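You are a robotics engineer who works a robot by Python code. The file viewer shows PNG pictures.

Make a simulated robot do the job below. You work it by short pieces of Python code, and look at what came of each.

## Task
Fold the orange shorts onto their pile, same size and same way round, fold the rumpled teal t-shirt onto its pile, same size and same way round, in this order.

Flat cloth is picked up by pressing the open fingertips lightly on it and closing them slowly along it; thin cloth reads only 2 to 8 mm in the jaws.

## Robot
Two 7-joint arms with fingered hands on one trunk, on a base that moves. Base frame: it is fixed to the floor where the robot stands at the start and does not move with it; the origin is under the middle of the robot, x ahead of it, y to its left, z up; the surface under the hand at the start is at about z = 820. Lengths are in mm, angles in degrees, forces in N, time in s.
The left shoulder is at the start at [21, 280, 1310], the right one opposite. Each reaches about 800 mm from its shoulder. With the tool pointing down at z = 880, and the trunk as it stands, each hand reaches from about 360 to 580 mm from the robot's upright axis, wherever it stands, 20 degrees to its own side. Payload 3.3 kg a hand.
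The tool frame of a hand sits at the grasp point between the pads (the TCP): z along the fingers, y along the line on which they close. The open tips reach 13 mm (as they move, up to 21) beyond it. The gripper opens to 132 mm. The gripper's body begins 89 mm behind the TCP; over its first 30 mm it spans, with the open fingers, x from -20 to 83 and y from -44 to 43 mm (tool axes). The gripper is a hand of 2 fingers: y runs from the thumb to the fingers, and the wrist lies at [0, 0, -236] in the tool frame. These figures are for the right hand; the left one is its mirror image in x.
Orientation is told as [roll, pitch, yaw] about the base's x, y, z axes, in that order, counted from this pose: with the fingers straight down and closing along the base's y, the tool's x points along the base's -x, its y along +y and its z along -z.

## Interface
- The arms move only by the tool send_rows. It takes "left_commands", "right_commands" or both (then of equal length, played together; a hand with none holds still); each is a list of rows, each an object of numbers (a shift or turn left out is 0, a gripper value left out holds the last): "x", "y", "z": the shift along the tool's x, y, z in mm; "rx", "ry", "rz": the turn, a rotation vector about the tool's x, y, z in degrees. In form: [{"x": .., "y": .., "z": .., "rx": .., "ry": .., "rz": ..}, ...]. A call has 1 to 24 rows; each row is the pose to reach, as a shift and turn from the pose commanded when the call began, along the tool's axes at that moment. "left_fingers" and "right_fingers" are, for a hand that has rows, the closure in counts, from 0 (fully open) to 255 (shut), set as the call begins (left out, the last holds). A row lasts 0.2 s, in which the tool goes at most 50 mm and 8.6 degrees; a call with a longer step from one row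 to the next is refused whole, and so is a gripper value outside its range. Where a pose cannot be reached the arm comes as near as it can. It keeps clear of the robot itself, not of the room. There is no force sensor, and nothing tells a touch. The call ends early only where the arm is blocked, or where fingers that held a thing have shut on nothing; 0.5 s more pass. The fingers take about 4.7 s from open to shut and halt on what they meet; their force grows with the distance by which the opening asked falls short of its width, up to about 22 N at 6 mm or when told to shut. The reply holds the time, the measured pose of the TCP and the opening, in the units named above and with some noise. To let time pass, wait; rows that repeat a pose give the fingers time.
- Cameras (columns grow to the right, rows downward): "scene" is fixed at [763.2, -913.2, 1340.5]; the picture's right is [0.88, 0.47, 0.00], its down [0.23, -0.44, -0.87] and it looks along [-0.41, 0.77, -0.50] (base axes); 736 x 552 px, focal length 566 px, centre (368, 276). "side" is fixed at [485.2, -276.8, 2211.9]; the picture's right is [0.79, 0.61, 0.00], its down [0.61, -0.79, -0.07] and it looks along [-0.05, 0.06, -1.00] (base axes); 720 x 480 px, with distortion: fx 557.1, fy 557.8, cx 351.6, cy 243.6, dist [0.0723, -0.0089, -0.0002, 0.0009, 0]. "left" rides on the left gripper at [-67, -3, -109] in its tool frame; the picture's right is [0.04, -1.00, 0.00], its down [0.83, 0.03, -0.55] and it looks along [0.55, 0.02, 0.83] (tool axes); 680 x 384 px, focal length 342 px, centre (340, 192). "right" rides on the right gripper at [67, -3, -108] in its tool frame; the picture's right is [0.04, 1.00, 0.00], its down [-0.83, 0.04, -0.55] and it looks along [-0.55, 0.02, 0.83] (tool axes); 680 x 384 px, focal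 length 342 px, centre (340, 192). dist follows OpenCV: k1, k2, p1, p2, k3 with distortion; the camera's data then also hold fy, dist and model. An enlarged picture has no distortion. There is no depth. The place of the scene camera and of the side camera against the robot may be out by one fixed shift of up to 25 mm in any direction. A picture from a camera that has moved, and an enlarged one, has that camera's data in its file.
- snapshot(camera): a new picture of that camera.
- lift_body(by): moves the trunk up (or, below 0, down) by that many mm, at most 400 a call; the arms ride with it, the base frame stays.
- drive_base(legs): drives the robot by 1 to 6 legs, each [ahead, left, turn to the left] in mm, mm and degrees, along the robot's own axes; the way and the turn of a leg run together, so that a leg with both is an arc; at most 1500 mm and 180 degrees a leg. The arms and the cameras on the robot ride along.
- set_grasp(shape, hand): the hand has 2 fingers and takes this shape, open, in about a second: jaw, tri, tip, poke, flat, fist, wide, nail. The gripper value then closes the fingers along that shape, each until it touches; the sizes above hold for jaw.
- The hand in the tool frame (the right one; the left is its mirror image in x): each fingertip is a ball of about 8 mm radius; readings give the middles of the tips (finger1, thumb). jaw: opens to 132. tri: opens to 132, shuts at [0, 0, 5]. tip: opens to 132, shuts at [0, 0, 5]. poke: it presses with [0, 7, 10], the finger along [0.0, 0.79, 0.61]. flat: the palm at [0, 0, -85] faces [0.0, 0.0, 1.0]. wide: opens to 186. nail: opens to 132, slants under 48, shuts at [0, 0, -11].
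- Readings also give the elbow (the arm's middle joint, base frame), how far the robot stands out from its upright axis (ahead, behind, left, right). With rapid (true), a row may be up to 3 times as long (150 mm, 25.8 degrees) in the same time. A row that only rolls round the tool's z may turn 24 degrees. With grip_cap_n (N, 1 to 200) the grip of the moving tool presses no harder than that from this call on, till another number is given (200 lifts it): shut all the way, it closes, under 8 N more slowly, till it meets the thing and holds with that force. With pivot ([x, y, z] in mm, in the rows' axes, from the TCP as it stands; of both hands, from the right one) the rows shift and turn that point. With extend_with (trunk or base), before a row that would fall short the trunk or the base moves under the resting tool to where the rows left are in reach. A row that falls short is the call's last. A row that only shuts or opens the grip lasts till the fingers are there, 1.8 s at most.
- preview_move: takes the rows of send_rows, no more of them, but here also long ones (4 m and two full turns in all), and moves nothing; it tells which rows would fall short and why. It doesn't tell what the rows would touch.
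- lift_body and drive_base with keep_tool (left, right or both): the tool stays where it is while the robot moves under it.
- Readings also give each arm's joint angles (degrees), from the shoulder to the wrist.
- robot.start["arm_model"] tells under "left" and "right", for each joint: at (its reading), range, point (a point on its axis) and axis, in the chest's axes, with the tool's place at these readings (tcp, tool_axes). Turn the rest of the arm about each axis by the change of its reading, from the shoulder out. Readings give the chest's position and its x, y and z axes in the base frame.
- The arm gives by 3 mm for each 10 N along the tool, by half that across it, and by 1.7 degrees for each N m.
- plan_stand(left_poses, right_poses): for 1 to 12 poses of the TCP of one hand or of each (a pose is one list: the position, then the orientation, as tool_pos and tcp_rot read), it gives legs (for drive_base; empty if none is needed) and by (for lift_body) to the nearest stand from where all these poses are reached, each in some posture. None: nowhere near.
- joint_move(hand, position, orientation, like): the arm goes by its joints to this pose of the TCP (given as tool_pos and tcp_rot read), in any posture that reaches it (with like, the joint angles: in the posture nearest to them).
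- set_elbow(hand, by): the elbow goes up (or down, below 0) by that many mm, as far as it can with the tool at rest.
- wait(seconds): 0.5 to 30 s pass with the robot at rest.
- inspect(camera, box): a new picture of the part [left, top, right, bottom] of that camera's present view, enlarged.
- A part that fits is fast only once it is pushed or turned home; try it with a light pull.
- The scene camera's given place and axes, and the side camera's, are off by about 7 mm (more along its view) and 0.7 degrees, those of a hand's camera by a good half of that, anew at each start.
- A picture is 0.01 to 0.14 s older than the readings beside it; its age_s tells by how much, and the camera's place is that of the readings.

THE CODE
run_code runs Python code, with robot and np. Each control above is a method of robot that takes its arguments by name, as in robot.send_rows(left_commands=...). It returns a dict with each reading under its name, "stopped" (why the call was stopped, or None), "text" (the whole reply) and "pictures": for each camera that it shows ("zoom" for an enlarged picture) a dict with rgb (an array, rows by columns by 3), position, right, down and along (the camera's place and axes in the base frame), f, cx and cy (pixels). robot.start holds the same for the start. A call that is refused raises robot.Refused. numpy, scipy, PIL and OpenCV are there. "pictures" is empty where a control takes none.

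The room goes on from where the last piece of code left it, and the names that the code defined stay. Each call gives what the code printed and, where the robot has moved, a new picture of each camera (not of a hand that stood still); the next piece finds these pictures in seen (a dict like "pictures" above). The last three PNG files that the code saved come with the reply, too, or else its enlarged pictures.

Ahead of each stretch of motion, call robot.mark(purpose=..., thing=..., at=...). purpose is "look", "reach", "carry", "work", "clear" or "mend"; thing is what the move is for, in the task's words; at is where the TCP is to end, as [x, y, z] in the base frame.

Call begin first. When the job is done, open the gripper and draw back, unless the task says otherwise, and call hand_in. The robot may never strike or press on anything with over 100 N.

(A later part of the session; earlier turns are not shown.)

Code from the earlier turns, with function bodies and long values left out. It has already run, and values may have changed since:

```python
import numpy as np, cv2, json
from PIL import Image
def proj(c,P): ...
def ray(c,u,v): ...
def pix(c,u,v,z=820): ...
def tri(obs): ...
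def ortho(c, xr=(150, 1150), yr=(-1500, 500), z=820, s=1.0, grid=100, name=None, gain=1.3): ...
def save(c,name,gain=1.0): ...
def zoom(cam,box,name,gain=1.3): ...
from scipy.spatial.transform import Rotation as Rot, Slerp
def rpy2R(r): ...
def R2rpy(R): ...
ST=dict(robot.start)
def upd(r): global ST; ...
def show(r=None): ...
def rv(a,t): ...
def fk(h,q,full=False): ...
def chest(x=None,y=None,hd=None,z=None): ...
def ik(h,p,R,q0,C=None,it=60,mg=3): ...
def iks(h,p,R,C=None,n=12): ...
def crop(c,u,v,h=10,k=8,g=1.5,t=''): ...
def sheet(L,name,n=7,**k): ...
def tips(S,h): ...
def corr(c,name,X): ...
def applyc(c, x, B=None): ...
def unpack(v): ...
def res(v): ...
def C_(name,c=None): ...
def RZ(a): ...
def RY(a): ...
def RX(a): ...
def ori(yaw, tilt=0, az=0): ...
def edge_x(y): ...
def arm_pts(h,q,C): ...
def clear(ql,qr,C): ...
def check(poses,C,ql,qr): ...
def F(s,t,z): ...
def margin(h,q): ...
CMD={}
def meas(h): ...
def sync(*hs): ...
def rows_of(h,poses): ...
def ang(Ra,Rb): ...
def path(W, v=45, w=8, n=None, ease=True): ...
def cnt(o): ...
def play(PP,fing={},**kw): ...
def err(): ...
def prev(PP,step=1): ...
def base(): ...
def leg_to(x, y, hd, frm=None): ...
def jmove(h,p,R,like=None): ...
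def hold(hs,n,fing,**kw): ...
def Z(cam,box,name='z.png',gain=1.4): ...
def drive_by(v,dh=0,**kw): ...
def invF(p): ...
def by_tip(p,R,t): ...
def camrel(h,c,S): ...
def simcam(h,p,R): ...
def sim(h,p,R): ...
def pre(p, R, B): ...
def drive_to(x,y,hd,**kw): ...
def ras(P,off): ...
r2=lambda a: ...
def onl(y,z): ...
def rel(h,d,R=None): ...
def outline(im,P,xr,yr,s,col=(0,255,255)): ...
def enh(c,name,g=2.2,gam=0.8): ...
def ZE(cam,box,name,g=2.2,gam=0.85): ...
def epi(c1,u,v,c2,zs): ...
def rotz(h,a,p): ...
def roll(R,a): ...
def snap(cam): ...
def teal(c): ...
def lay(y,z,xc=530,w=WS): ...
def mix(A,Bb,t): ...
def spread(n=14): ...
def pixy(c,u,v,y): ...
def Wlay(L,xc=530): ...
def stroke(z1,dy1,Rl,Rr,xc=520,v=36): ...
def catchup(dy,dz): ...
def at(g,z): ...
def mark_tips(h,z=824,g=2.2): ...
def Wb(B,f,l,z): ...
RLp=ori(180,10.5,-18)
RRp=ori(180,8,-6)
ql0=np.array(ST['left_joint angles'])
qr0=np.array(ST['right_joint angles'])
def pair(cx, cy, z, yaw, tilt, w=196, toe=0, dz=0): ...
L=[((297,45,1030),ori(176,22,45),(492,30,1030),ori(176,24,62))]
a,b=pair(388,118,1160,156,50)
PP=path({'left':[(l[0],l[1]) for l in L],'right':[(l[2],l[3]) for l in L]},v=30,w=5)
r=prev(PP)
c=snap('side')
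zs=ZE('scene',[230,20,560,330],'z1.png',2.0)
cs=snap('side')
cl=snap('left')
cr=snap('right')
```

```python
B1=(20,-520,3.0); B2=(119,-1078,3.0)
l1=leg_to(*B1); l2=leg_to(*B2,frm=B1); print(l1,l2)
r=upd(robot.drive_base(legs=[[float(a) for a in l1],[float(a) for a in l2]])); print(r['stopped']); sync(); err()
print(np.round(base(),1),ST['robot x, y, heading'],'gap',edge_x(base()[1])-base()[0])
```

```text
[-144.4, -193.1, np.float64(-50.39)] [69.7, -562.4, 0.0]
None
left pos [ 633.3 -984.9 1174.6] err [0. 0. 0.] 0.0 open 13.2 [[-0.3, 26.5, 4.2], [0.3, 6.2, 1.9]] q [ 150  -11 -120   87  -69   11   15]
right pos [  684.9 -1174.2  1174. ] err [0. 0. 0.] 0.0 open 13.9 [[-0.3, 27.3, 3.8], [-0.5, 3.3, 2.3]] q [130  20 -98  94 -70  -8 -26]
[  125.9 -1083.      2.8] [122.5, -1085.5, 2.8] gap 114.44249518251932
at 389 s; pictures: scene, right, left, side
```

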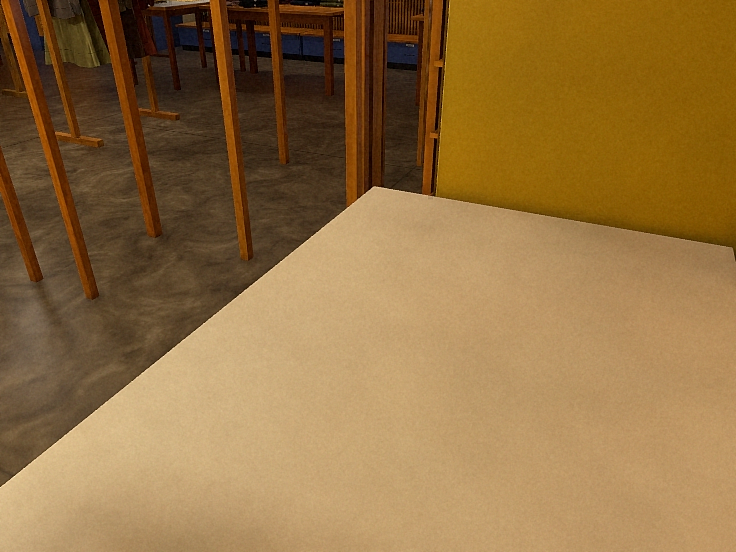

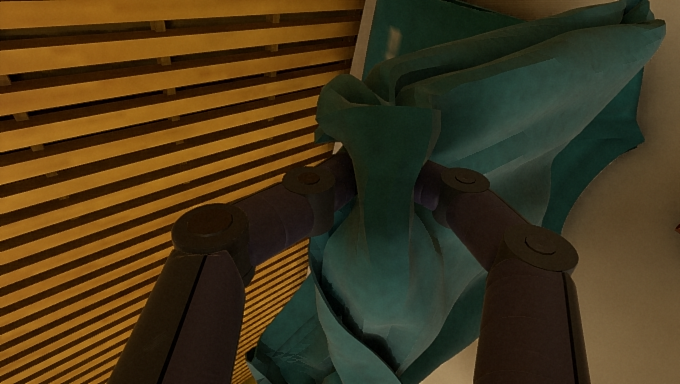

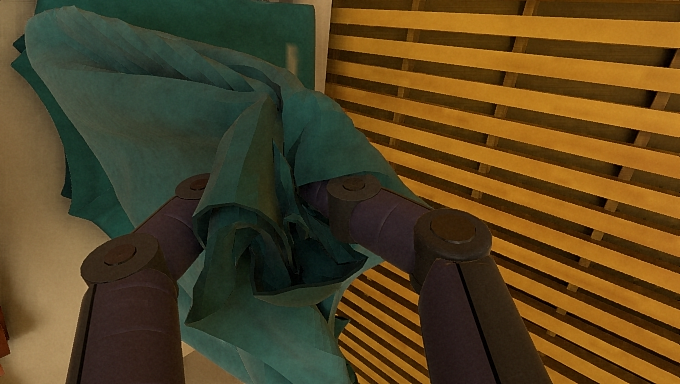

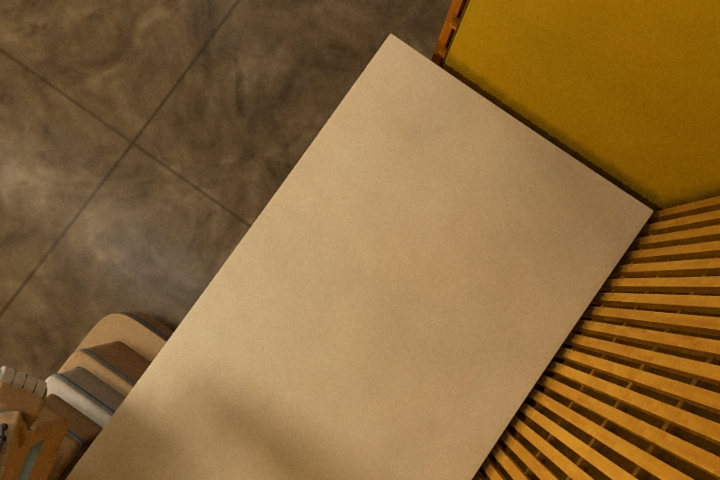

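```python
PILE=np.array([[959,-883],[986,-1154],[672,-1193],[620,-1125],[602,-988],[640,-910]],float)
def over(h,g=2.8,z=850):
    c=snap(h); im=np.clip(c['rgb']*g,0,255).astype(np.uint8).copy()
    P=np.c_[PILE,np.full(len(PILE),z)]
    for i in range(len(P)):
        S=np.linspace(P[i],P[(i+1)%len(P)],20); ok=((S-c['position'])@np.array(c['along']))>20
        q=proj(c,S[ok])
        if len(q)>1: cv2.polylines(im,[np.clip(q,-3000,3000).astype(np.int32)],False,(255,0,0),1)
    return c,im
cl,a=over('left'); cr,b=over('right',3.4); Image.fromarray(np.vstack([a,b])).save('m.png')
ql0=np.array(ST['left_joint angles']); qr0=np.array(ST['right_joint angles'])
AX=6.2
def axy(x,off=0): return -1037+(x-792)*np.tan(np.radians(AX))+off
ql,qr=ql0,qr0
for x,tl_,toe in ((760,65,4),(860,80,10),(910,84,13),(920,84,13),(925,84,13),(930,84,13),(935,84,13)):
    a,b=pair(x,axy(x,4),1115,90+AX,tl_,toe=toe); print(x,tl_,toe,end=' '); ql,qr=check([(*a,*b)],chest(),ql,qr)
```

```text
760 65 4 [0. 0. 0. 0.] [ 135   -1 -136   87  -44  -20   -1] [ 117   10 -107   81  -52  -32  -30] [115.  49.  74. 297.]
860 80 10 [0. 0. 0. 0.] [ 119    0 -144   67  -18  -31  -21] [ 107    7 -119   58  -13  -28  -52] [116.  60.  80. 282.]
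910 84 13 [0. 0. 0. 0.] [ 108   -1 -144   45   -6  -22  -32] [  95   -6 -122   21   -2   -7  -57] [117.  71.  63. 276.]
920 84 13 [0. 0. 9. 0.] [ 105   -3 -144   37   -5  -18  -33] [  96   -7 -129   21   -2   -7  -50] [119.  70.  63. 276.]
925 84 13 [ 0.  0. 14.  0.] [ 103   -4 -144   32   -5  -15  -33] [  97   -7 -134   21   -1   -7  -45] [119.  68.  63. 276.]
930 84 13 [ 0.  0. 19.  1.] [ 100   -6 -144   26   -5  -12  -34] [  97   -7 -138   21   -1   -7  -41] [120.  67.  62. 276.]
935 84 13 [ 1.  0. 24.  1.] [  95   -9 -144   12   -5   -4  -35] [  98   -8 -140   21    0   -7  -38] [122.  62.  62. 276.]
at 390 s; pictures: m.png
```

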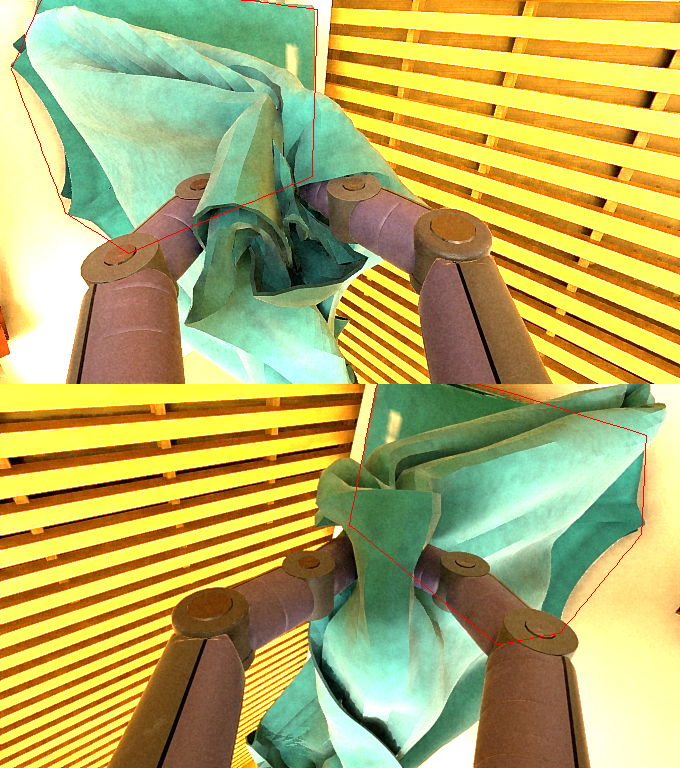

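```python
drive_by((-2,50)); print(np.round(base(),1),'gap',edge_x(base()[1])-base()[0])
ql0=np.array(ST['left_joint angles']); qr0=np.array(ST['right_joint angles']); ql,qr=ql0,qr0
for x,tl_,toe in ((760,65,4),(860,80,10),(910,84,13),(918,84,13),(922,84,13),(926,84,13)):
    a,b=pair(x,axy(x,4),1115,90+AX,tl_,toe=toe); print(x,tl_,toe,end=' '); ql,qr=check([(*a,*b)],chest(),ql,qr)
def Wp(L): 
    P=[pair(x,axy(x,off),z,yaw,tl_,w=w,toe=toe) for x,off,z,yaw,tl_,toe,w in L]
    return {'left':[p[0] for p in P],'right':[p[1] for p in P]}
for xm in (918,922,926):
    PP=path(Wp([(760,10,1150,100,64,4,196),(860,4,1130,96.2,79,10,196),(xm,4,1115,96.2,85,13,196)]),v=32,w=5); print(xm); r=prev(PP)
```

```text
[  123.5 -1034.      2.8] gap 114.7825947760622
760 65 4 [0. 0. 0. 0.] [ 133  -10 -135   79  -46  -16    2] [ 117   19 -106   87  -50  -32  -34] [115.  31.  97. 297.]
860 80 10 [0. 0. 0. 0.] [ 117   -8 -144   59  -23  -28  -16] [ 106   15 -117   64  -10  -27  -59] [116.  46.  99. 282.]
910 84 13 [0. 0. 0. 0.] [ 104  -10 -144   33  -11  -18  -29] [  98    5 -119   35    0  -10  -62] [117.  58.  82. 276.]
918 84 13 [0. 0. 0. 0.] [ 100  -12 -144   23  -10  -13  -31] [  95    1 -118   25    0   -5  -62] [117.  56.  75. 276.]
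922 84 13 [1. 0. 0. 0.] [  95  -15 -139   12  -10   -8  -39] [  92   -5 -119   12    0    2  -62] [117.  53.  66. 276.]
926 84 13 [5. 0. 5. 0.] [  92  -15 -116    5   -8   -8  -63] [  94   -2 -118   17    0   -1  -62] [119.  51.  70. 276.]
918
every row is in reach
left fingertips at the last pose, as now bent (base frame): [[907.0, -921.0, 1105.0], [907.0, -921.0, 1126.0]]
right fingertips at the last pose, as now bent (base frame): [[929.0, -1116.0, 1105.0], [929.0, -1116.0, 1129.0]]
922
every row is in reach
left fingertips at the last pose, as now bent (base frame): [[911.0, -921.0, 1105.0], [911.0, -921.0, 1126.0]]
right fingertips at the last pose, as now bent (base frame): [[933.0, -1116.0, 1105.0], [933.0, -1116.0, 1129.0]]
926
right hand would fall short: row 11 (row 11: the arm is stretched; short by 4.0 mm and 0.0 degrees; the last pose is in reach with the trunk moved by -50.0 mm; with extend_with the robot looks for a place from which the rows are in reach)
left fingertips at the last pose, as now bent (base frame): [[915.0, -920.0, 1105.0], [915.0, -920.0, 1126.0]]
right fingertips at the last pose, as now bent (base frame): [[937.0, -1115.0, 1105.0], [937.0, -1115.0, 1129.0]]
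at 393 s; pictures: scene, right, left, side
```

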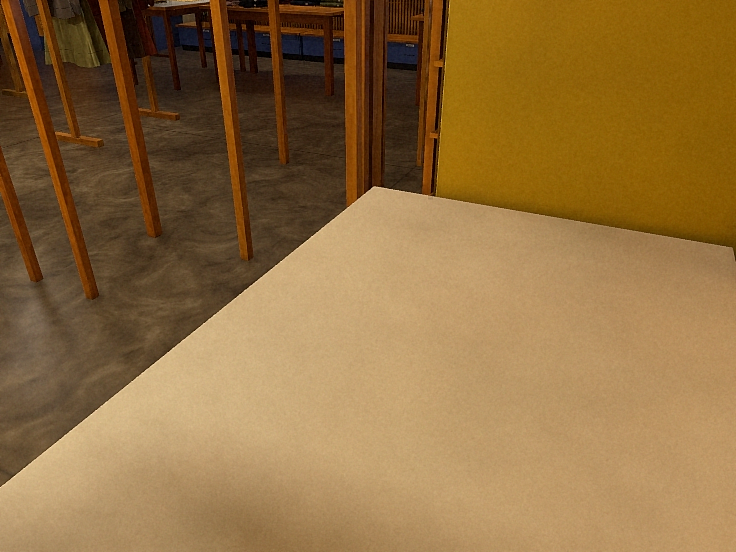

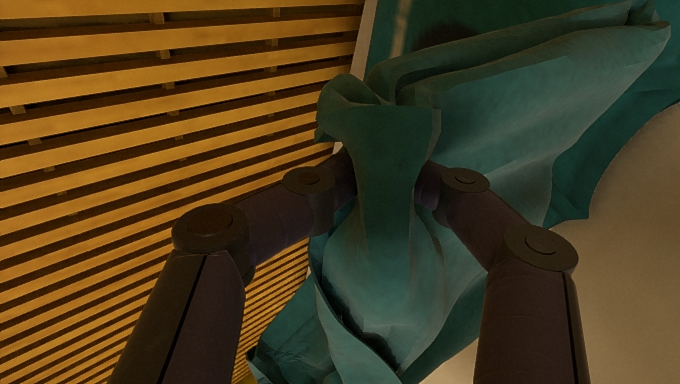

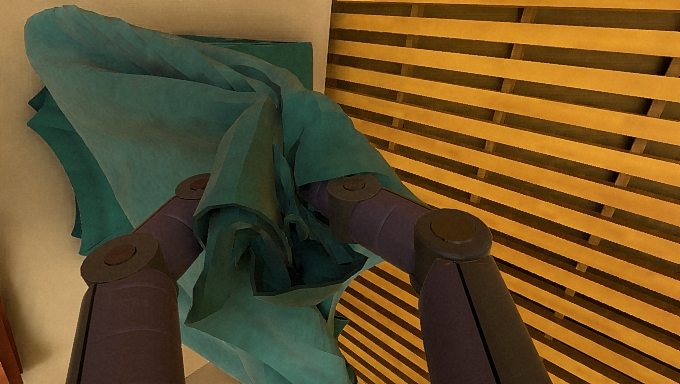

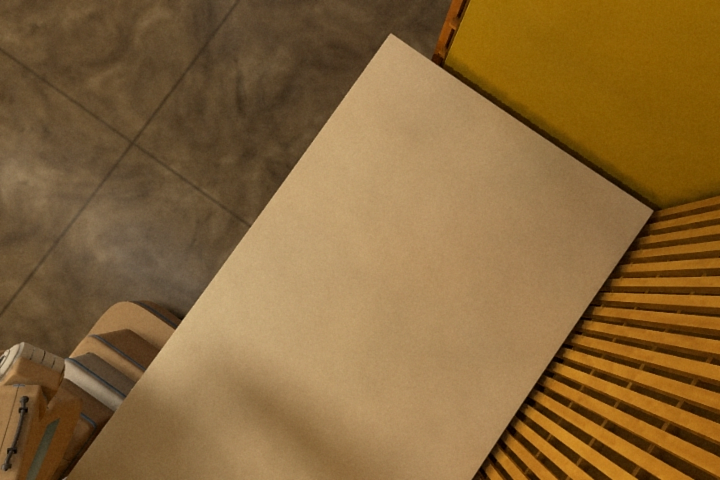

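```python
PP=path(Wp([(760,10,1152,100,64,4,196),(860,4,1130,96.2,79,10,196),(921,4,1110,96.2,85,13,196)]),v=30,w=5); r=prev(PP)
if 'every row' in r['text']:
    play(PP); err(); show()
    cl,a=over('left'); cr,b=over('right',3.4); Image.fromarray(np.vstack([a,b])).save('m.png')
```

```text
every row is in reach
left fingertips at the last pose, as now bent (base frame): [[910.0, -921.0, 1100.0], [910.0, -921.0, 1121.0]]
right fingertips at the last pose, as now bent (base frame): [[932.0, -1116.0, 1100.0], [932.0, -1116.0, 1124.0]]
left pos [ 911.8 -921.1 1125.5] err [ 3.   0.3 -0.7] 0.3 open 12.9 [[-0.3, 26.5, 4.2], [-0.1, 5.6, 2.2]] q [  97   -8 -124   26   -8  -18  -52]
right pos [  934.1 -1115.7  1125.5] err [ 4.   1.2 -0.7] 0.2 open 13.5 [[0.5, 25.8, 2.8], [0.4, 1.9, 3.0]] q [  94    0 -116   22    1   -5  -64]
left [911.8, -921.1, 1125.5] [-84.7, 0.0, 83.2] open 12.9 q [97.0, -7.7, -124.2, 25.6, -7.6, -18.0, -52.2] elb [420.0, -802.0, 1187.0]
right [934.1, -1115.7, 1125.5] [-84.9, 0.1, 109.1] open 13.5 q [93.6, -0.2, -116.4, 22.2, 1.2, -4.8, -64.4] elb [448.0, -1274.0, 1174.0]
base [119.7, -1035.5, 3.0] chest [131.8, -1035.2, 1176.7] travel [-459.0, 302.0] t 395.7 stopped None
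at 397 s; pictures: scene, right, left, side, m.png
```

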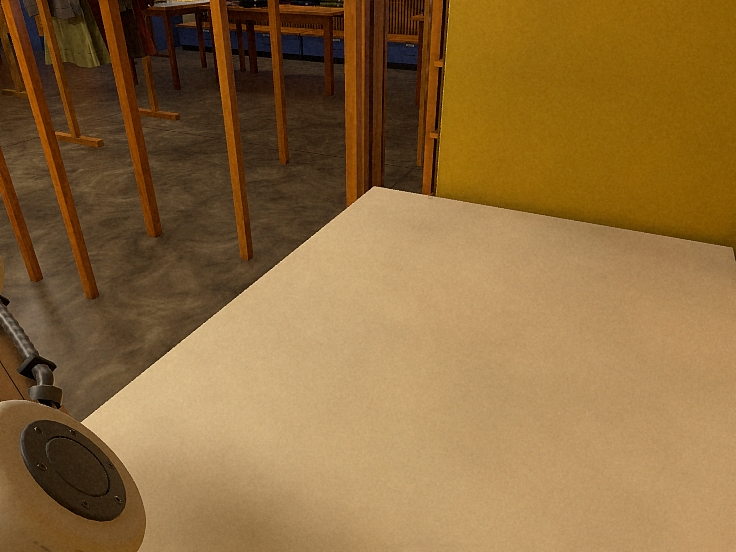

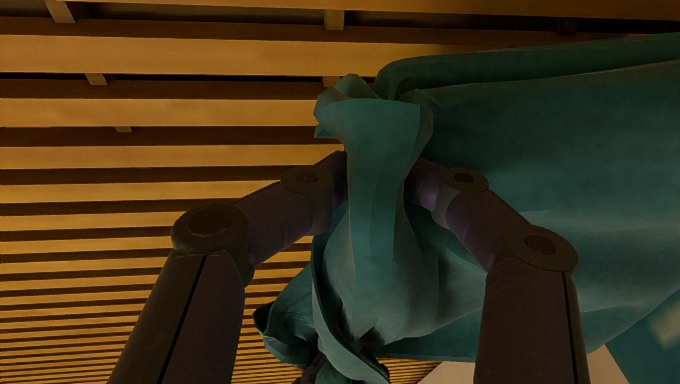

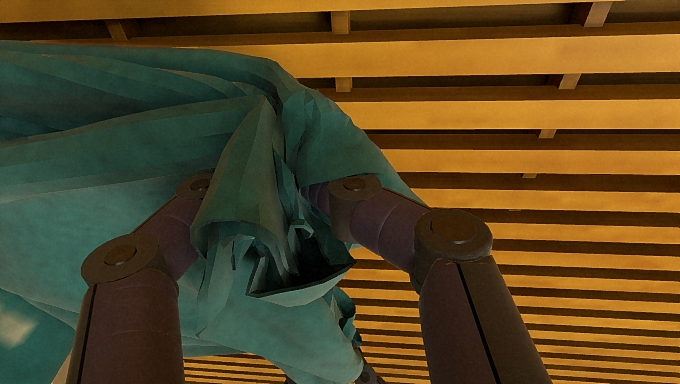

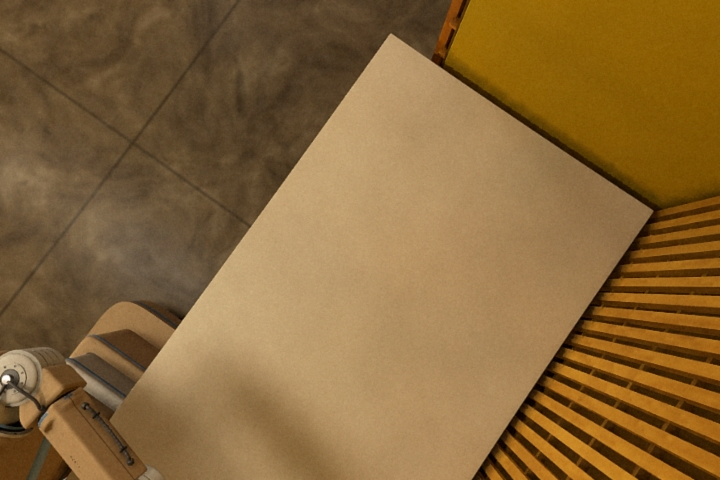

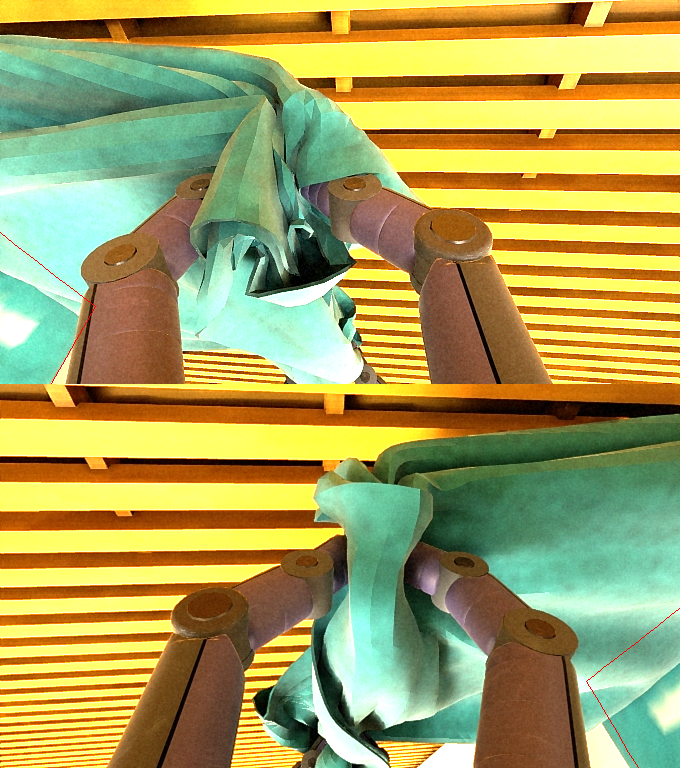

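```python
PP=path(Wp([(919,4,1080,96.2,84,13,196),(890,4,1061,96.2,78,12,196),(835,4,1020,96.2,63,8,196),(795,4,984,96.2,52,5,196)]),v=18,w=4); r=prev(PP)
if 'every row' in r['text']:
    play(PP); err()
    cl,a=over('left'); cr,b=over('right',3.4); Image.fromarray(np.vstack([a,b])).save('m.png')
```

```text
every row is in reach
left fingertips at the last pose, as now bent (base frame): [[779.0, -935.0, 975.0], [790.0, -934.0, 994.0]]
right fingertips at the last pose, as now bent (base frame): [[800.0, -1131.0, 977.0], [814.0, -1128.0, 996.0]]
left pos [ 792.2 -934.8  999. ] err [0.3 0.3 0.5] 0.3 open 12.9 [[0.1, 28.2, 4.1], [0.0, 5.3, 0.8]] q [ 102   -3 -106   54  -52  -25  -36]
right pos [  813.4 -1128.    998.7] err [0.5 0.6 0.2] 0.3 open 13.9 [[-0.8, 26.7, 3.7], [0.0, 3.8, 1.7]] q [ 104   11 -110   64  -43  -20  -46]
at 403 s; pictures: scene, right, left, side, m.png
```

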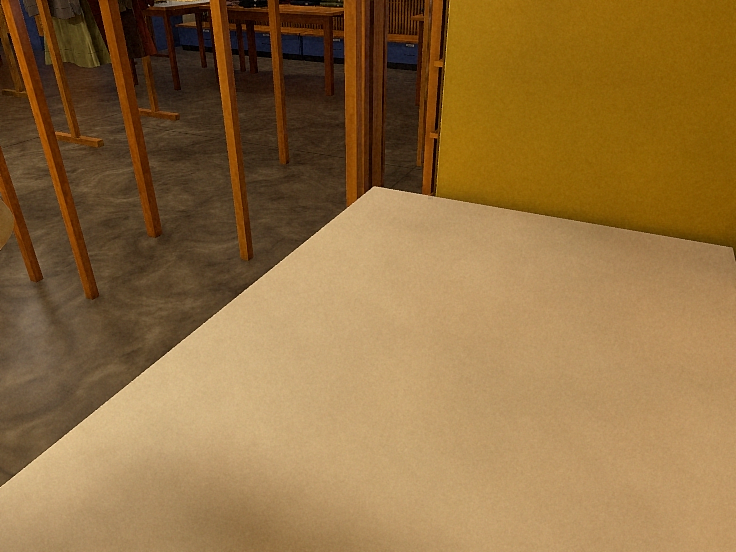

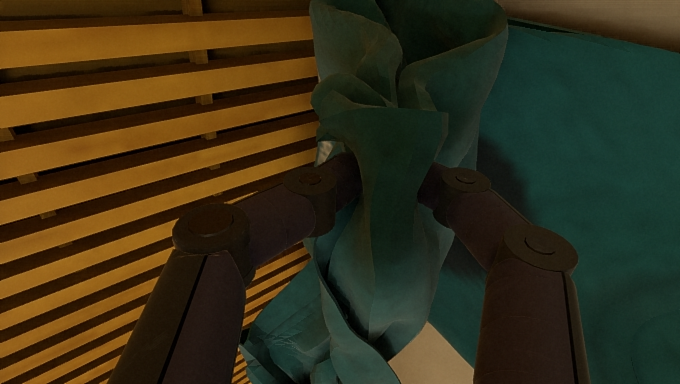

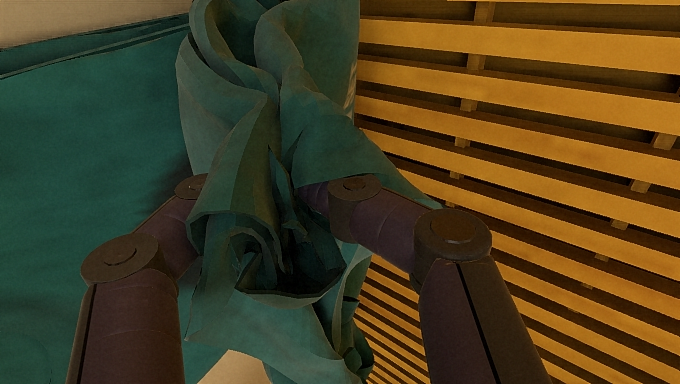

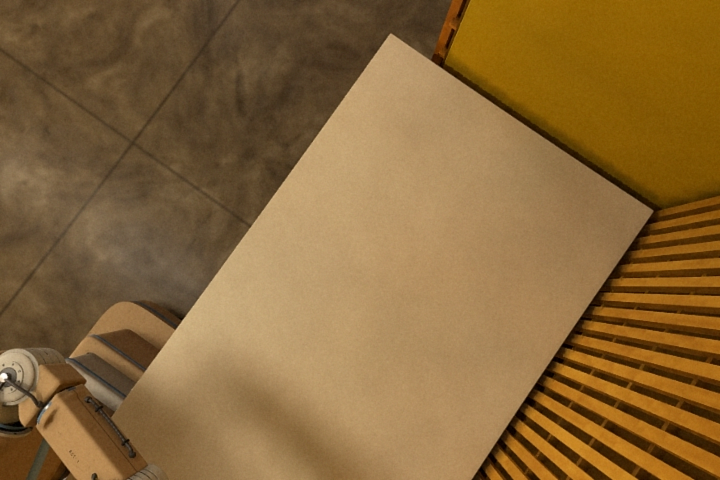

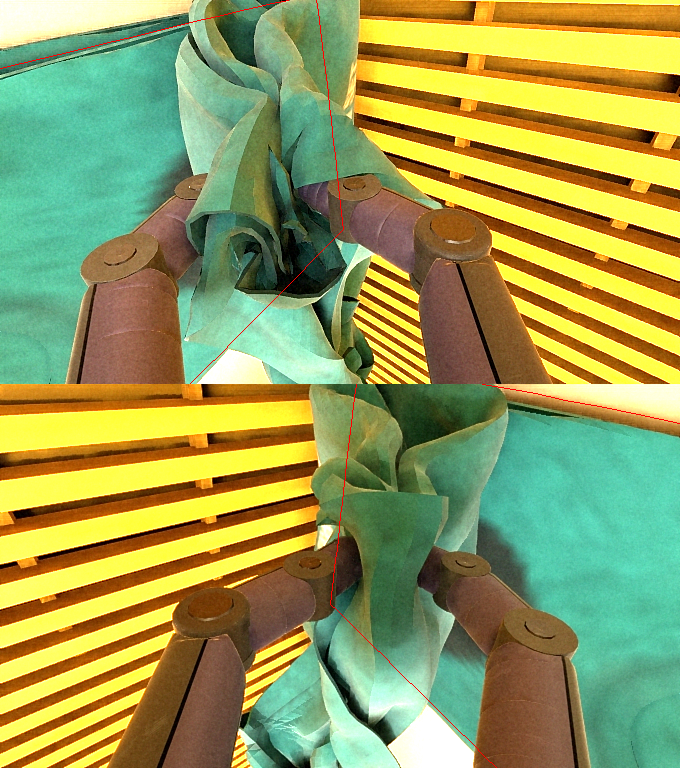

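```python
print(pix(cl,182,70,850),pix(cl,185,140,850),pix(cr,478,120,850),pix(cr,505,20,850))
PP=path(Wp([(752,4,942,96.2,38,2,197),(722,4,910,96.2,27,0,198)]),v=16,w=4); r=prev(PP)
if 'every row' in r['text']:
    play(PP); err()
    cl,a=over('left'); cr,b=over('right',3.4); Image.fromarray(np.vstack([a,b])).save('m.png')
```

```text
[ 824.7 -918.8  850. ] [ 813.6 -963.   850. ] [  838.8 -1101.8   850. ] [  851.3 -1162.7   850. ]
every row is in reach
left fingertips at the last pose, as now bent (base frame): [[701.0, -943.0, 904.0], [719.0, -941.0, 917.0]]
right fingertips at the last pose, as now bent (base frame): [[724.0, -1140.0, 905.0], [743.0, -1138.0, 917.0]]
left pos [ 724.9 -940.   920.7] err [0.8 0.8 0.8] 0.1 open 12.9 [[0.1, 27.9, 5.8], [-0.5, 6.8, 1.3]] q [ 80 -11 -38  30 -64 -66 -82]
right pos [  746.2 -1137.6   921. ] err [0.7 0.  1.1] 0.1 open 13.5 [[-0.1, 27.5, 4.9], [0.3, 5.1, 1.4]] q [ 100    1 -108   48  -63   -1  -44]
at 413 s; pictures: scene, right, left, side, m.png
```

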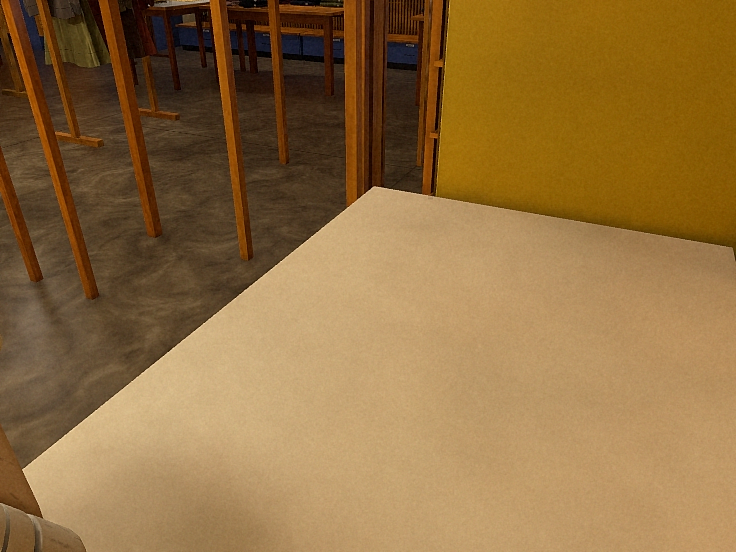

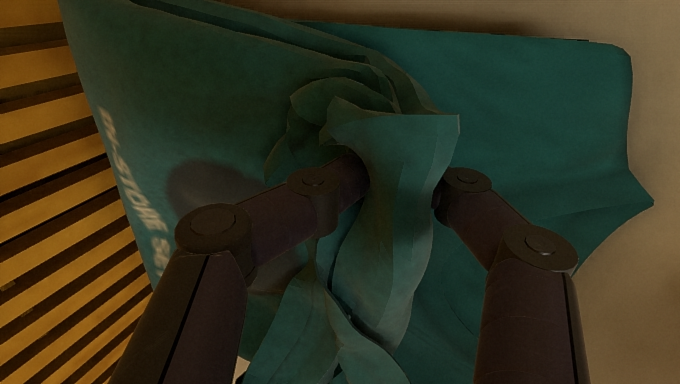

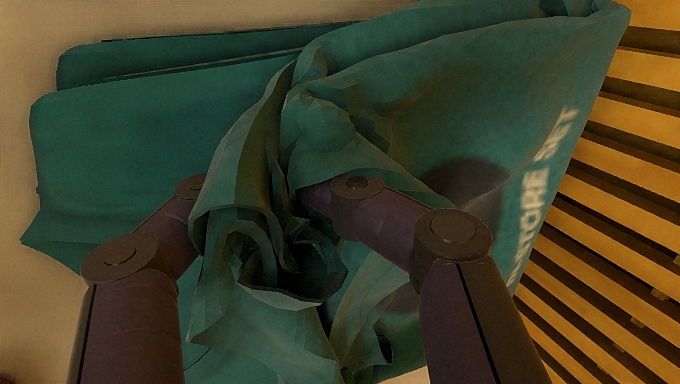

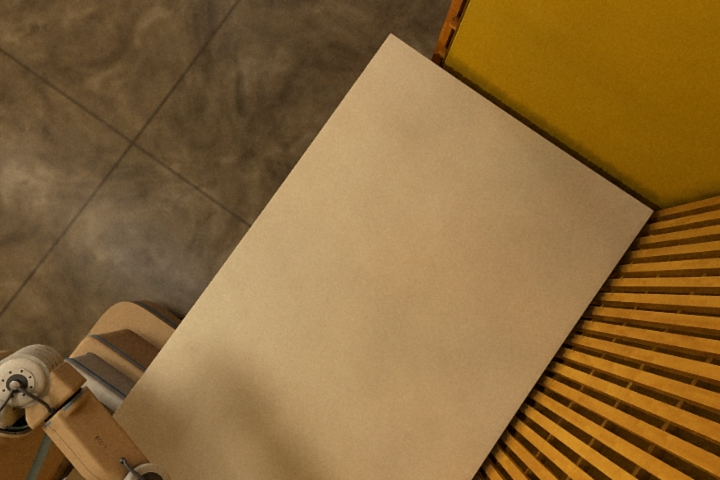

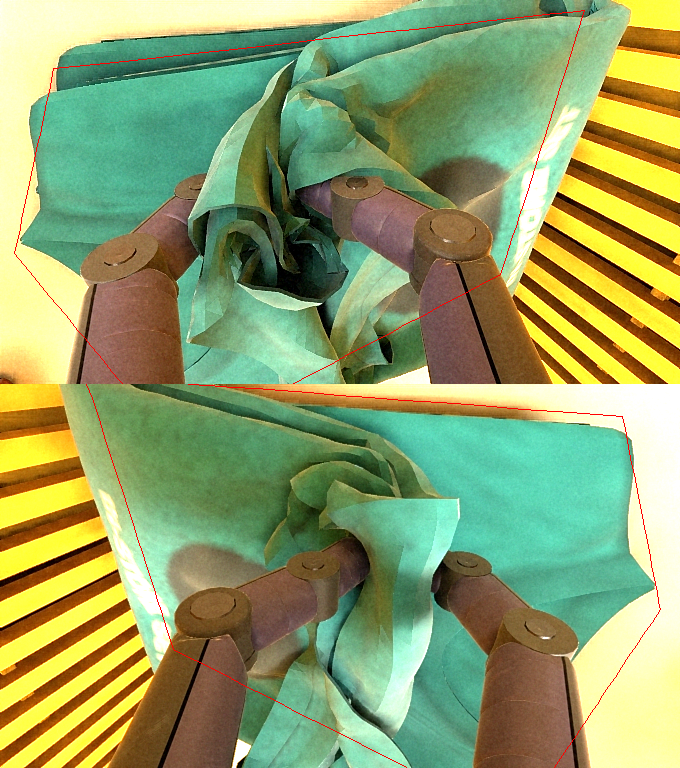

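```python
show()
for z in (860,875,890,905):
    print(z,'L far corner',pix(cl,630,10,z)[:2],'L far edge',pix(cl,560,195,z)[:2],pix(cl,517,290,z)[:2],'| R far edge',pix(cr,62,2,z)[:2],pix(cr,110,165,z)[:2],pix(cr,150,280,z)[:2])
a=ortho(cl,(560,1020),(-1250,-830),z=880,s=1.5,grid=50,gain=2.6); b=ortho(cr,(560,1020),(-1250,-830),z=880,s=1.5,grid=50,gain=3.2)
Image.fromarray(np.hstack([a,b])).save('o1.png')
zl=ZE('left',[400,60,640,330],'z1.png',3.0); zr=ZE('right',[50,60,290,330],'z2.png',3.6)
```

```text
left [724.9, -940.0, 920.7] [-26.9, 0.1, 96.2] open 12.9 q [80.0, -11.4, -37.8, 30.1, -63.9, -66.5, -82.1] elb [416.0, -815.0, 1142.0]
right [746.2, -1137.6, 921.0] [-27.0, -0.1, 96.1] open 13.5 q [100.5, 1.1, -107.8, 47.5, -63.1, -0.9, -44.1] elb [447.0, -1279.0, 1213.0]
base [119.7, -1035.5, 3.0] chest [131.3, -1035.2, 1176.8] travel [-459.0, 302.0] t 411.2 stopped None
860 L far corner [ 997.9 -881.1] L far edge [ 1015.5 -1046.9] [ 1014.2 -1182.1] | R far edge [  998.7 -1145.9] [ 1003.3 -1007.6] [ 996.  -843.2]
875 L far corner [ 967.2 -880.8] L far edge [  983.1 -1031. ] [  981.9 -1153.3] | R far edge [  970.9 -1151.7] [  975.1 -1026.5] [ 968.5 -877.7]
890 L far corner [ 936.5 -880.6] L far edge [  950.8 -1015. ] [  949.7 -1124.6] | R far edge [  943.1 -1157.5] [  946.9 -1045.4] [ 941.  -912.2]
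905 L far corner [ 905.8 -880.3] L far edge [ 918.4 -999. ] [  917.4 -1095.8] | R far edge [  915.3 -1163.3] [  918.7 -1064.3] [ 913.4 -946.6]
at 418 s; pictures: o1.png, z1.png, z2.png
```

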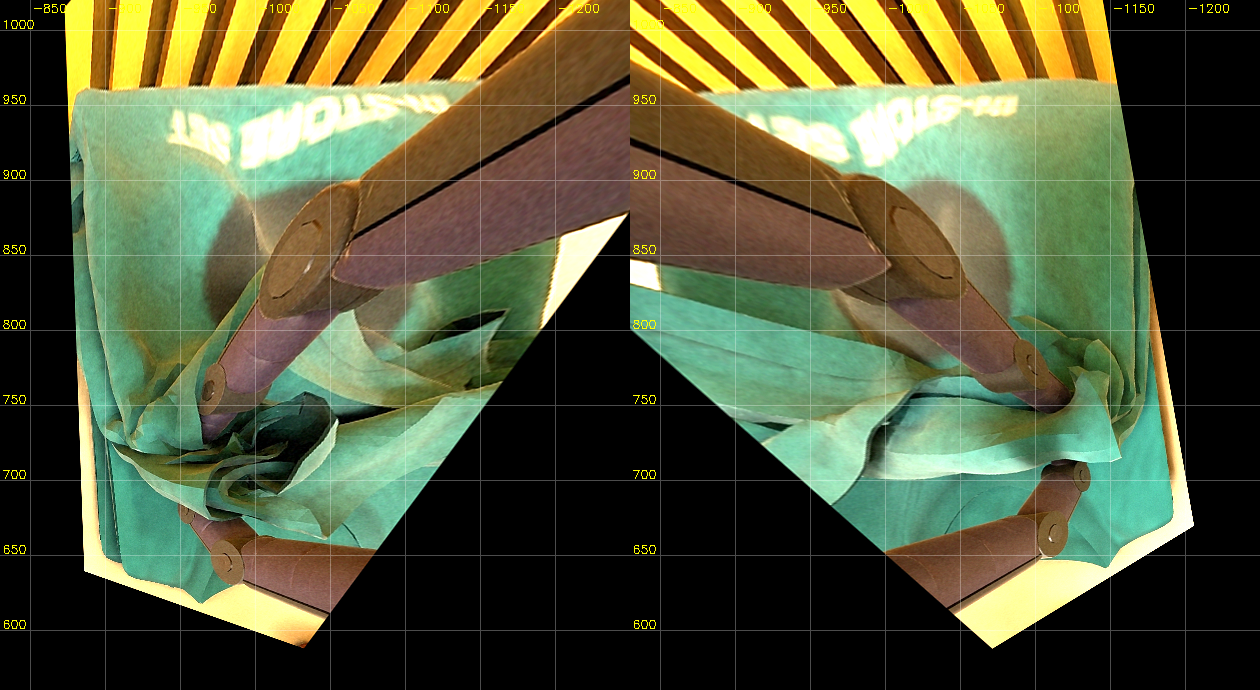

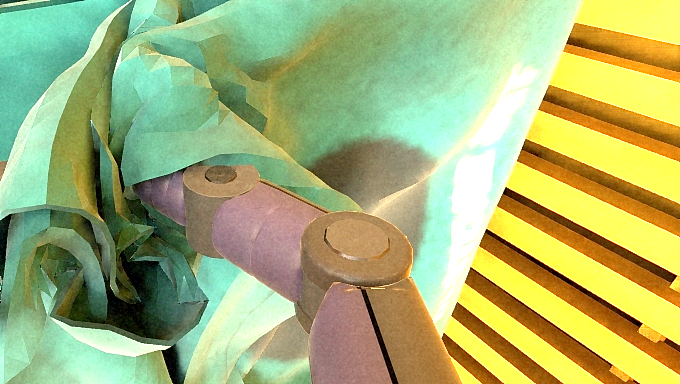

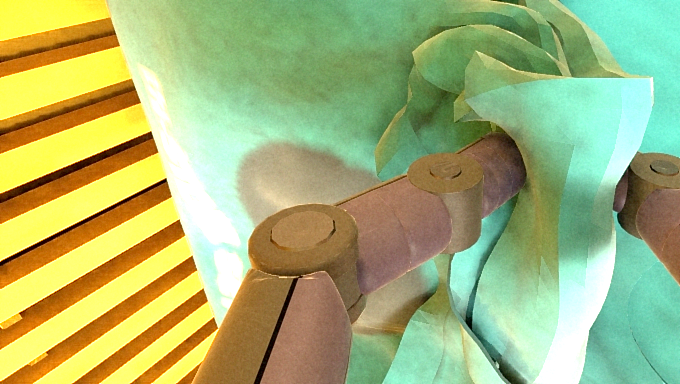

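```python
ql0=np.array(ST['left_joint angles']); qr0=np.array(ST['right_joint angles'])
for tl_ in (27,22,18):
    PP=path(Wp([(714,4,883,95.5,tl_,0,198)]),v=14,w=4); print(tl_); r=prev(PP)
    a,b=pair(714,axy(714,4),883,95.5,tl_,w=198); check([(*a,*b)],chest(),ql0,qr0)
    a,b=pair(760,axy(760,4),890,95.5,tl_,w=198); check([(*a,*b)],chest(),ql0,qr0)
    check([(*a,*b)],chest(*base(),1120),ql0,qr0)
```

```text
27
every row is in reach
left fingertips at the last pose, as now bent (base frame): [[695.0, -943.0, 876.0], [712.0, -942.0, 889.0]]
right fingertips at the last pose, as now bent (base frame): [[714.0, -1141.0, 876.0], [733.0, -1139.0, 890.0]]
[0. 0. 0. 0.] [ 76 -11 -41  33 -61 -65 -83] [  97    3 -108   51  -61   -5  -42] [ 98.  56.  76. 107.]
[0. 0. 1. 0.] [  80  -20  -23   11  -11  -65 -138] [  95  -15 -144   18  -45   32  -34] [ 85.  48.  54. 114.]
[0. 0. 1. 0.] [  85  -19  -22   10  -23  -69 -129] [ 100  -15 -144   20  -49   37  -35] [ 82.  50.  53. 114.]
22
every row is in reach
left fingertips at the last pose, as now bent (base frame): [[694.0, -943.0, 877.0], [712.0, -942.0, 889.0]]
right fingertips at the last pose, as now bent (base frame): [[713.0, -1141.0, 877.0], [733.0, -1139.0, 889.0]]
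[0. 0. 0. 0.] [ 82 -15 -36  15 -52 -62 -97] [  97   -5 -112   33  -64    8  -49] [ 97.  52.  63. 109.]
[25.  2. 20.  3.] [  75  -19  -16   21    0  -74 -152] [  98  -13 -144   24  -44   35  -31] [105.  47.  56. 116.]
[26.  2. 20.  3.] [  80  -20  -14   20    0  -80 -153] [ 100  -15 -144   18  -51   43  -36] [ 95.  49.  52. 114.]
18
every row is in reach
left fingertips at the last pose, as now bent (base frame): [[694.0, -943.0, 878.0], [713.0, -942.0, 888.0]]
right fingertips at the last pose, as now bent (base frame): [[713.0, -1141.0, 878.0], [734.0, -1139.0, 889.0]]
[0. 0. 0. 0.] [  83  -18  -23    8  -34  -69 -119] [  96  -15 -139   18  -56   36  -42] [ 77.  50.  53. 110.]
[31.  1. 29.  4.] [  76  -19  -14   20    0  -77 -154] [  92  -17 -144    7  -53   43  -42] [106.  48.  50. 116.]
[27.  3. 29.  5.] [  79  -20   -9   22   -2  -84 -153] [ 101  -14 -144   21  -50   45  -35] [103.  49.  53. 115.]
at 423 s; pictures: scene, side
```

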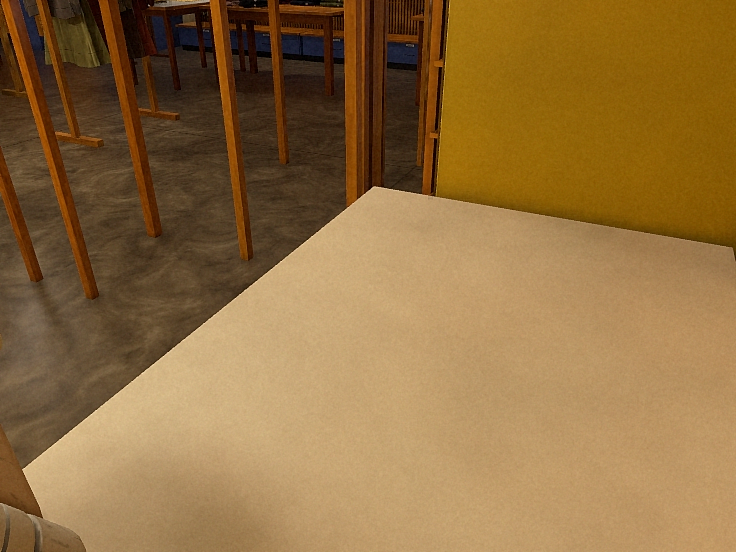

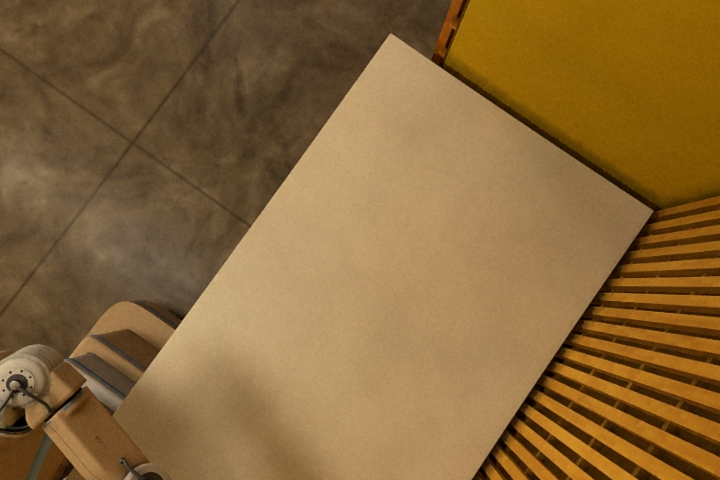

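```python
def RXd(a): return Rot.from_euler('x',a,degrees=True).as_matrix()
def Rh(h,tilt,lean,yaw=95.5):
    s=1 if h=='left' else -1
    return RZ(yaw-90)@RXd(-s*lean)@ori(90,tilt,0)
print(Rh('left',20,12)[:,2],Rh('right',20,12)[:,2])
u=RZ(95.5)@np.array([1,0,0.]); cc=np.array([714,axy(714,4),884.])
PIN={'left':cc+u*99,'right':cc-u*99}
W={h:[by_tip(PIN[h],Rh(h,20,13),np.array([0,16.5,3.]))] for h in PIN}
check([(*W['left'][0],*W['right'][0])],chest(),ql0,qr0)
PP=path(W,v=10,w=4); r=prev(PP)
if 'every row' in r['text']:
    play(PP); err(); print([np.round(t,1) for h in ('left','right') for t in tips(ST,h)])
    cl,a=over('left'); cr,b=over('right',3.4); Image.fromarray(np.vstack([a,b])).save('m.png')
```

```text
[ 0.35917123 -0.16169244 -0.91915808] [ 0.32171987  0.2272548  -0.91915808]
[0. 0. 0. 0.] [ 77  -7 -30  26 -63 -55 -89] [  95    5 -106   39  -58   13  -50] [122.  64.  81. 109.]
every row is in reach
left fingertips at the last pose, as now bent (base frame): [[695.0, -945.0, 879.0], [713.0, -940.0, 889.0]]
right fingertips at the last pose, as now bent (base frame): [[714.0, -1139.0, 879.0], [734.0, -1140.0, 890.0]]
left pos [ 719.4 -938.5  893.6] err [0.7 1.1 1.4] 0.1 open 12.9 [[0.1, 27.9, 5.8], [-0.5, 6.8, 1.3]] q [ 77  -6 -30  28 -66 -56 -86]
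right pos [  739.1 -1140.3   894.9] err [1.  0.2 2.7] 0.3 open 13.5 [[0.2, 28.8, 4.6], [-0.3, 6.1, 1.2]] q [  96    6 -105   41  -59   11  -49]
[array([ 695.6, -944.3,  879. ]), array([ 713.5, -939.4,  890. ]), array([  713.5, -1139.7,   881. ]), array([  733.7, -1139.8,   891.8])]
at 431 s; pictures: scene, right, left, side, m.png
```

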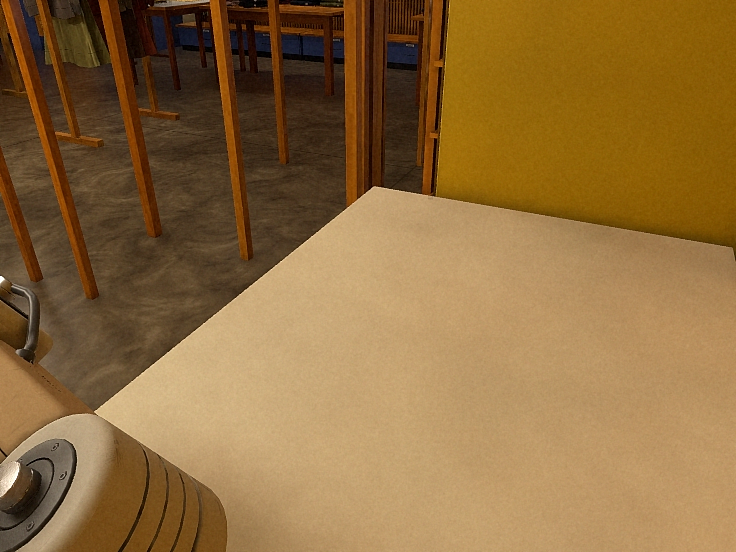

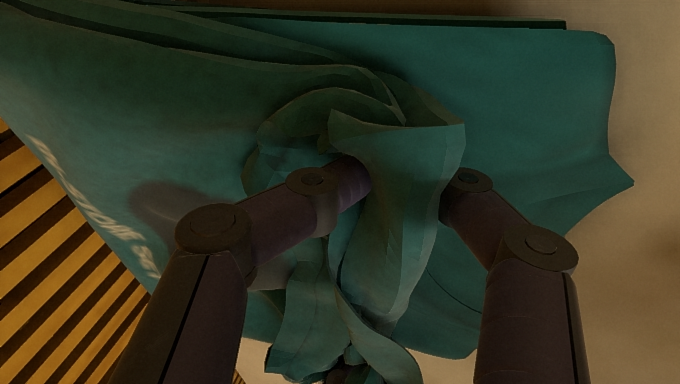

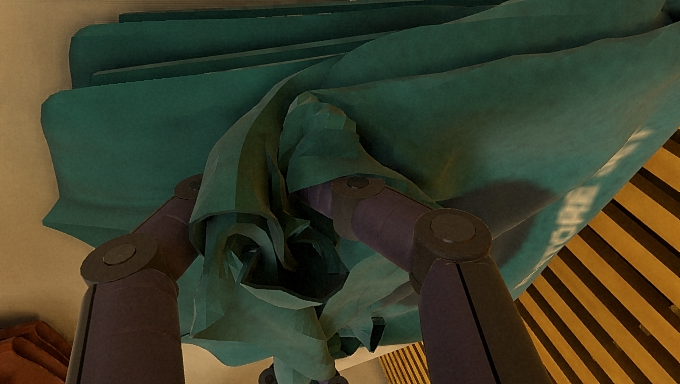

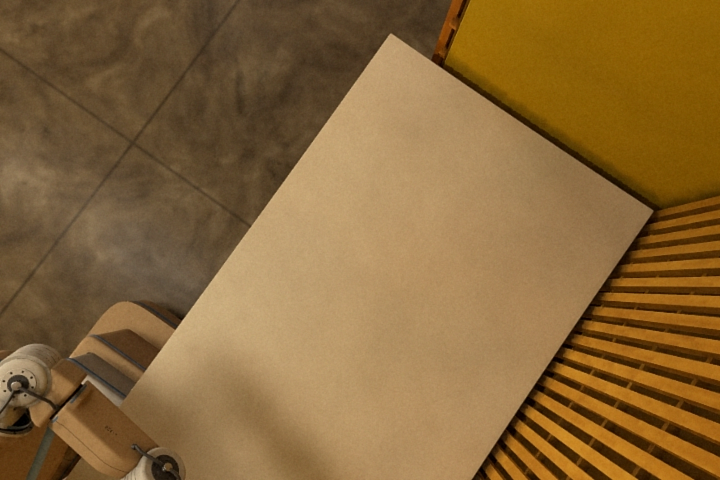

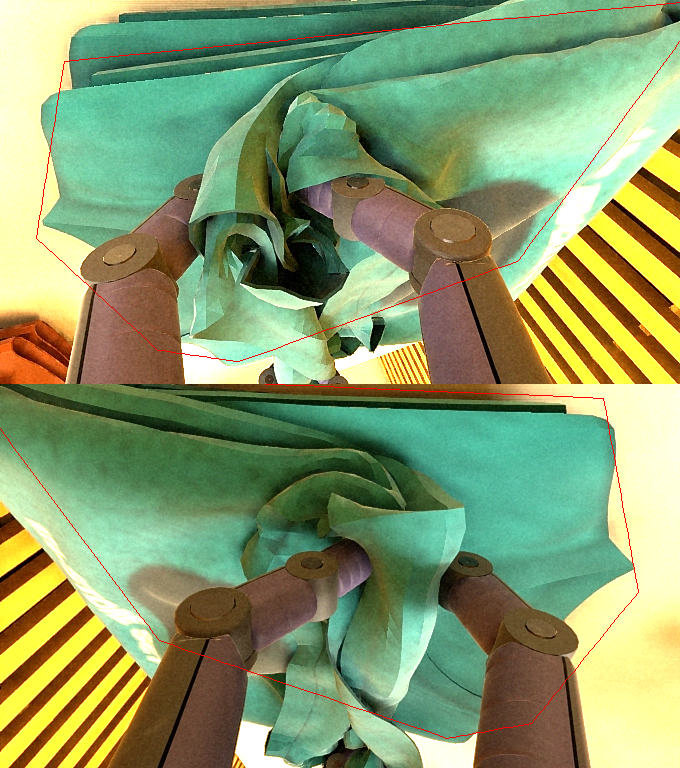

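```python
robot.mark(purpose='clear',thing='teal t-shirt',at=[730.0,-1040.0,898.0])
W={h:[(CMD[h][0]+CMD[h][1]@np.array([0,-9,0.]),CMD[h][1])] for h in PIN}
PP=path(W,n=10,ease=False); r=prev(PP)
if 'every row' in r['text']:
    play(PP,{'left':cnt(76),'right':cnt(76)}); err(); print([np.round(t,1) for h in ('left','right') for t in tips(ST,h)])
    cl=snap('left'); cr=snap('right')
    enh(cl,'z1.png',2.6,0.9); enh(cr,'z2.png',3.2,0.9)
```

```text
every row is in reach
left fingertips at the last pose, as now bent (base frame): [[703.0, -943.0, 882.0], [721.0, -939.0, 892.0]]
right fingertips at the last pose, as now bent (base frame): [[721.0, -1139.0, 882.0], [741.0, -1140.0, 893.0]]
left pos [ 727.8 -937.3  895.7] err [0.7 0.8 0.5] 0.2 open 44.2 [[0.2, 28.8, 6.6], [0.1, -32.1, 4.0]] q [ 79  -8 -30  22 -61 -54 -91]
right pos [  746.6 -1140.4   896. ] err [0.  0.  0.8] 0.3 open 77.9 [[0.2, 45.9, 4.8], [-0.5, -46.5, 4.7]] q [  96    2 -107   34  -59   16  -51]
[array([ 703.5, -943.6,  880.2]), array([ 759. , -932.6,  902.7]), array([  704.9, -1139.9,   876.2]), array([  791.9, -1138.3,   907.4])]
at 438 s; pictures: scene, right, left, side, z1.png, z2.png
```

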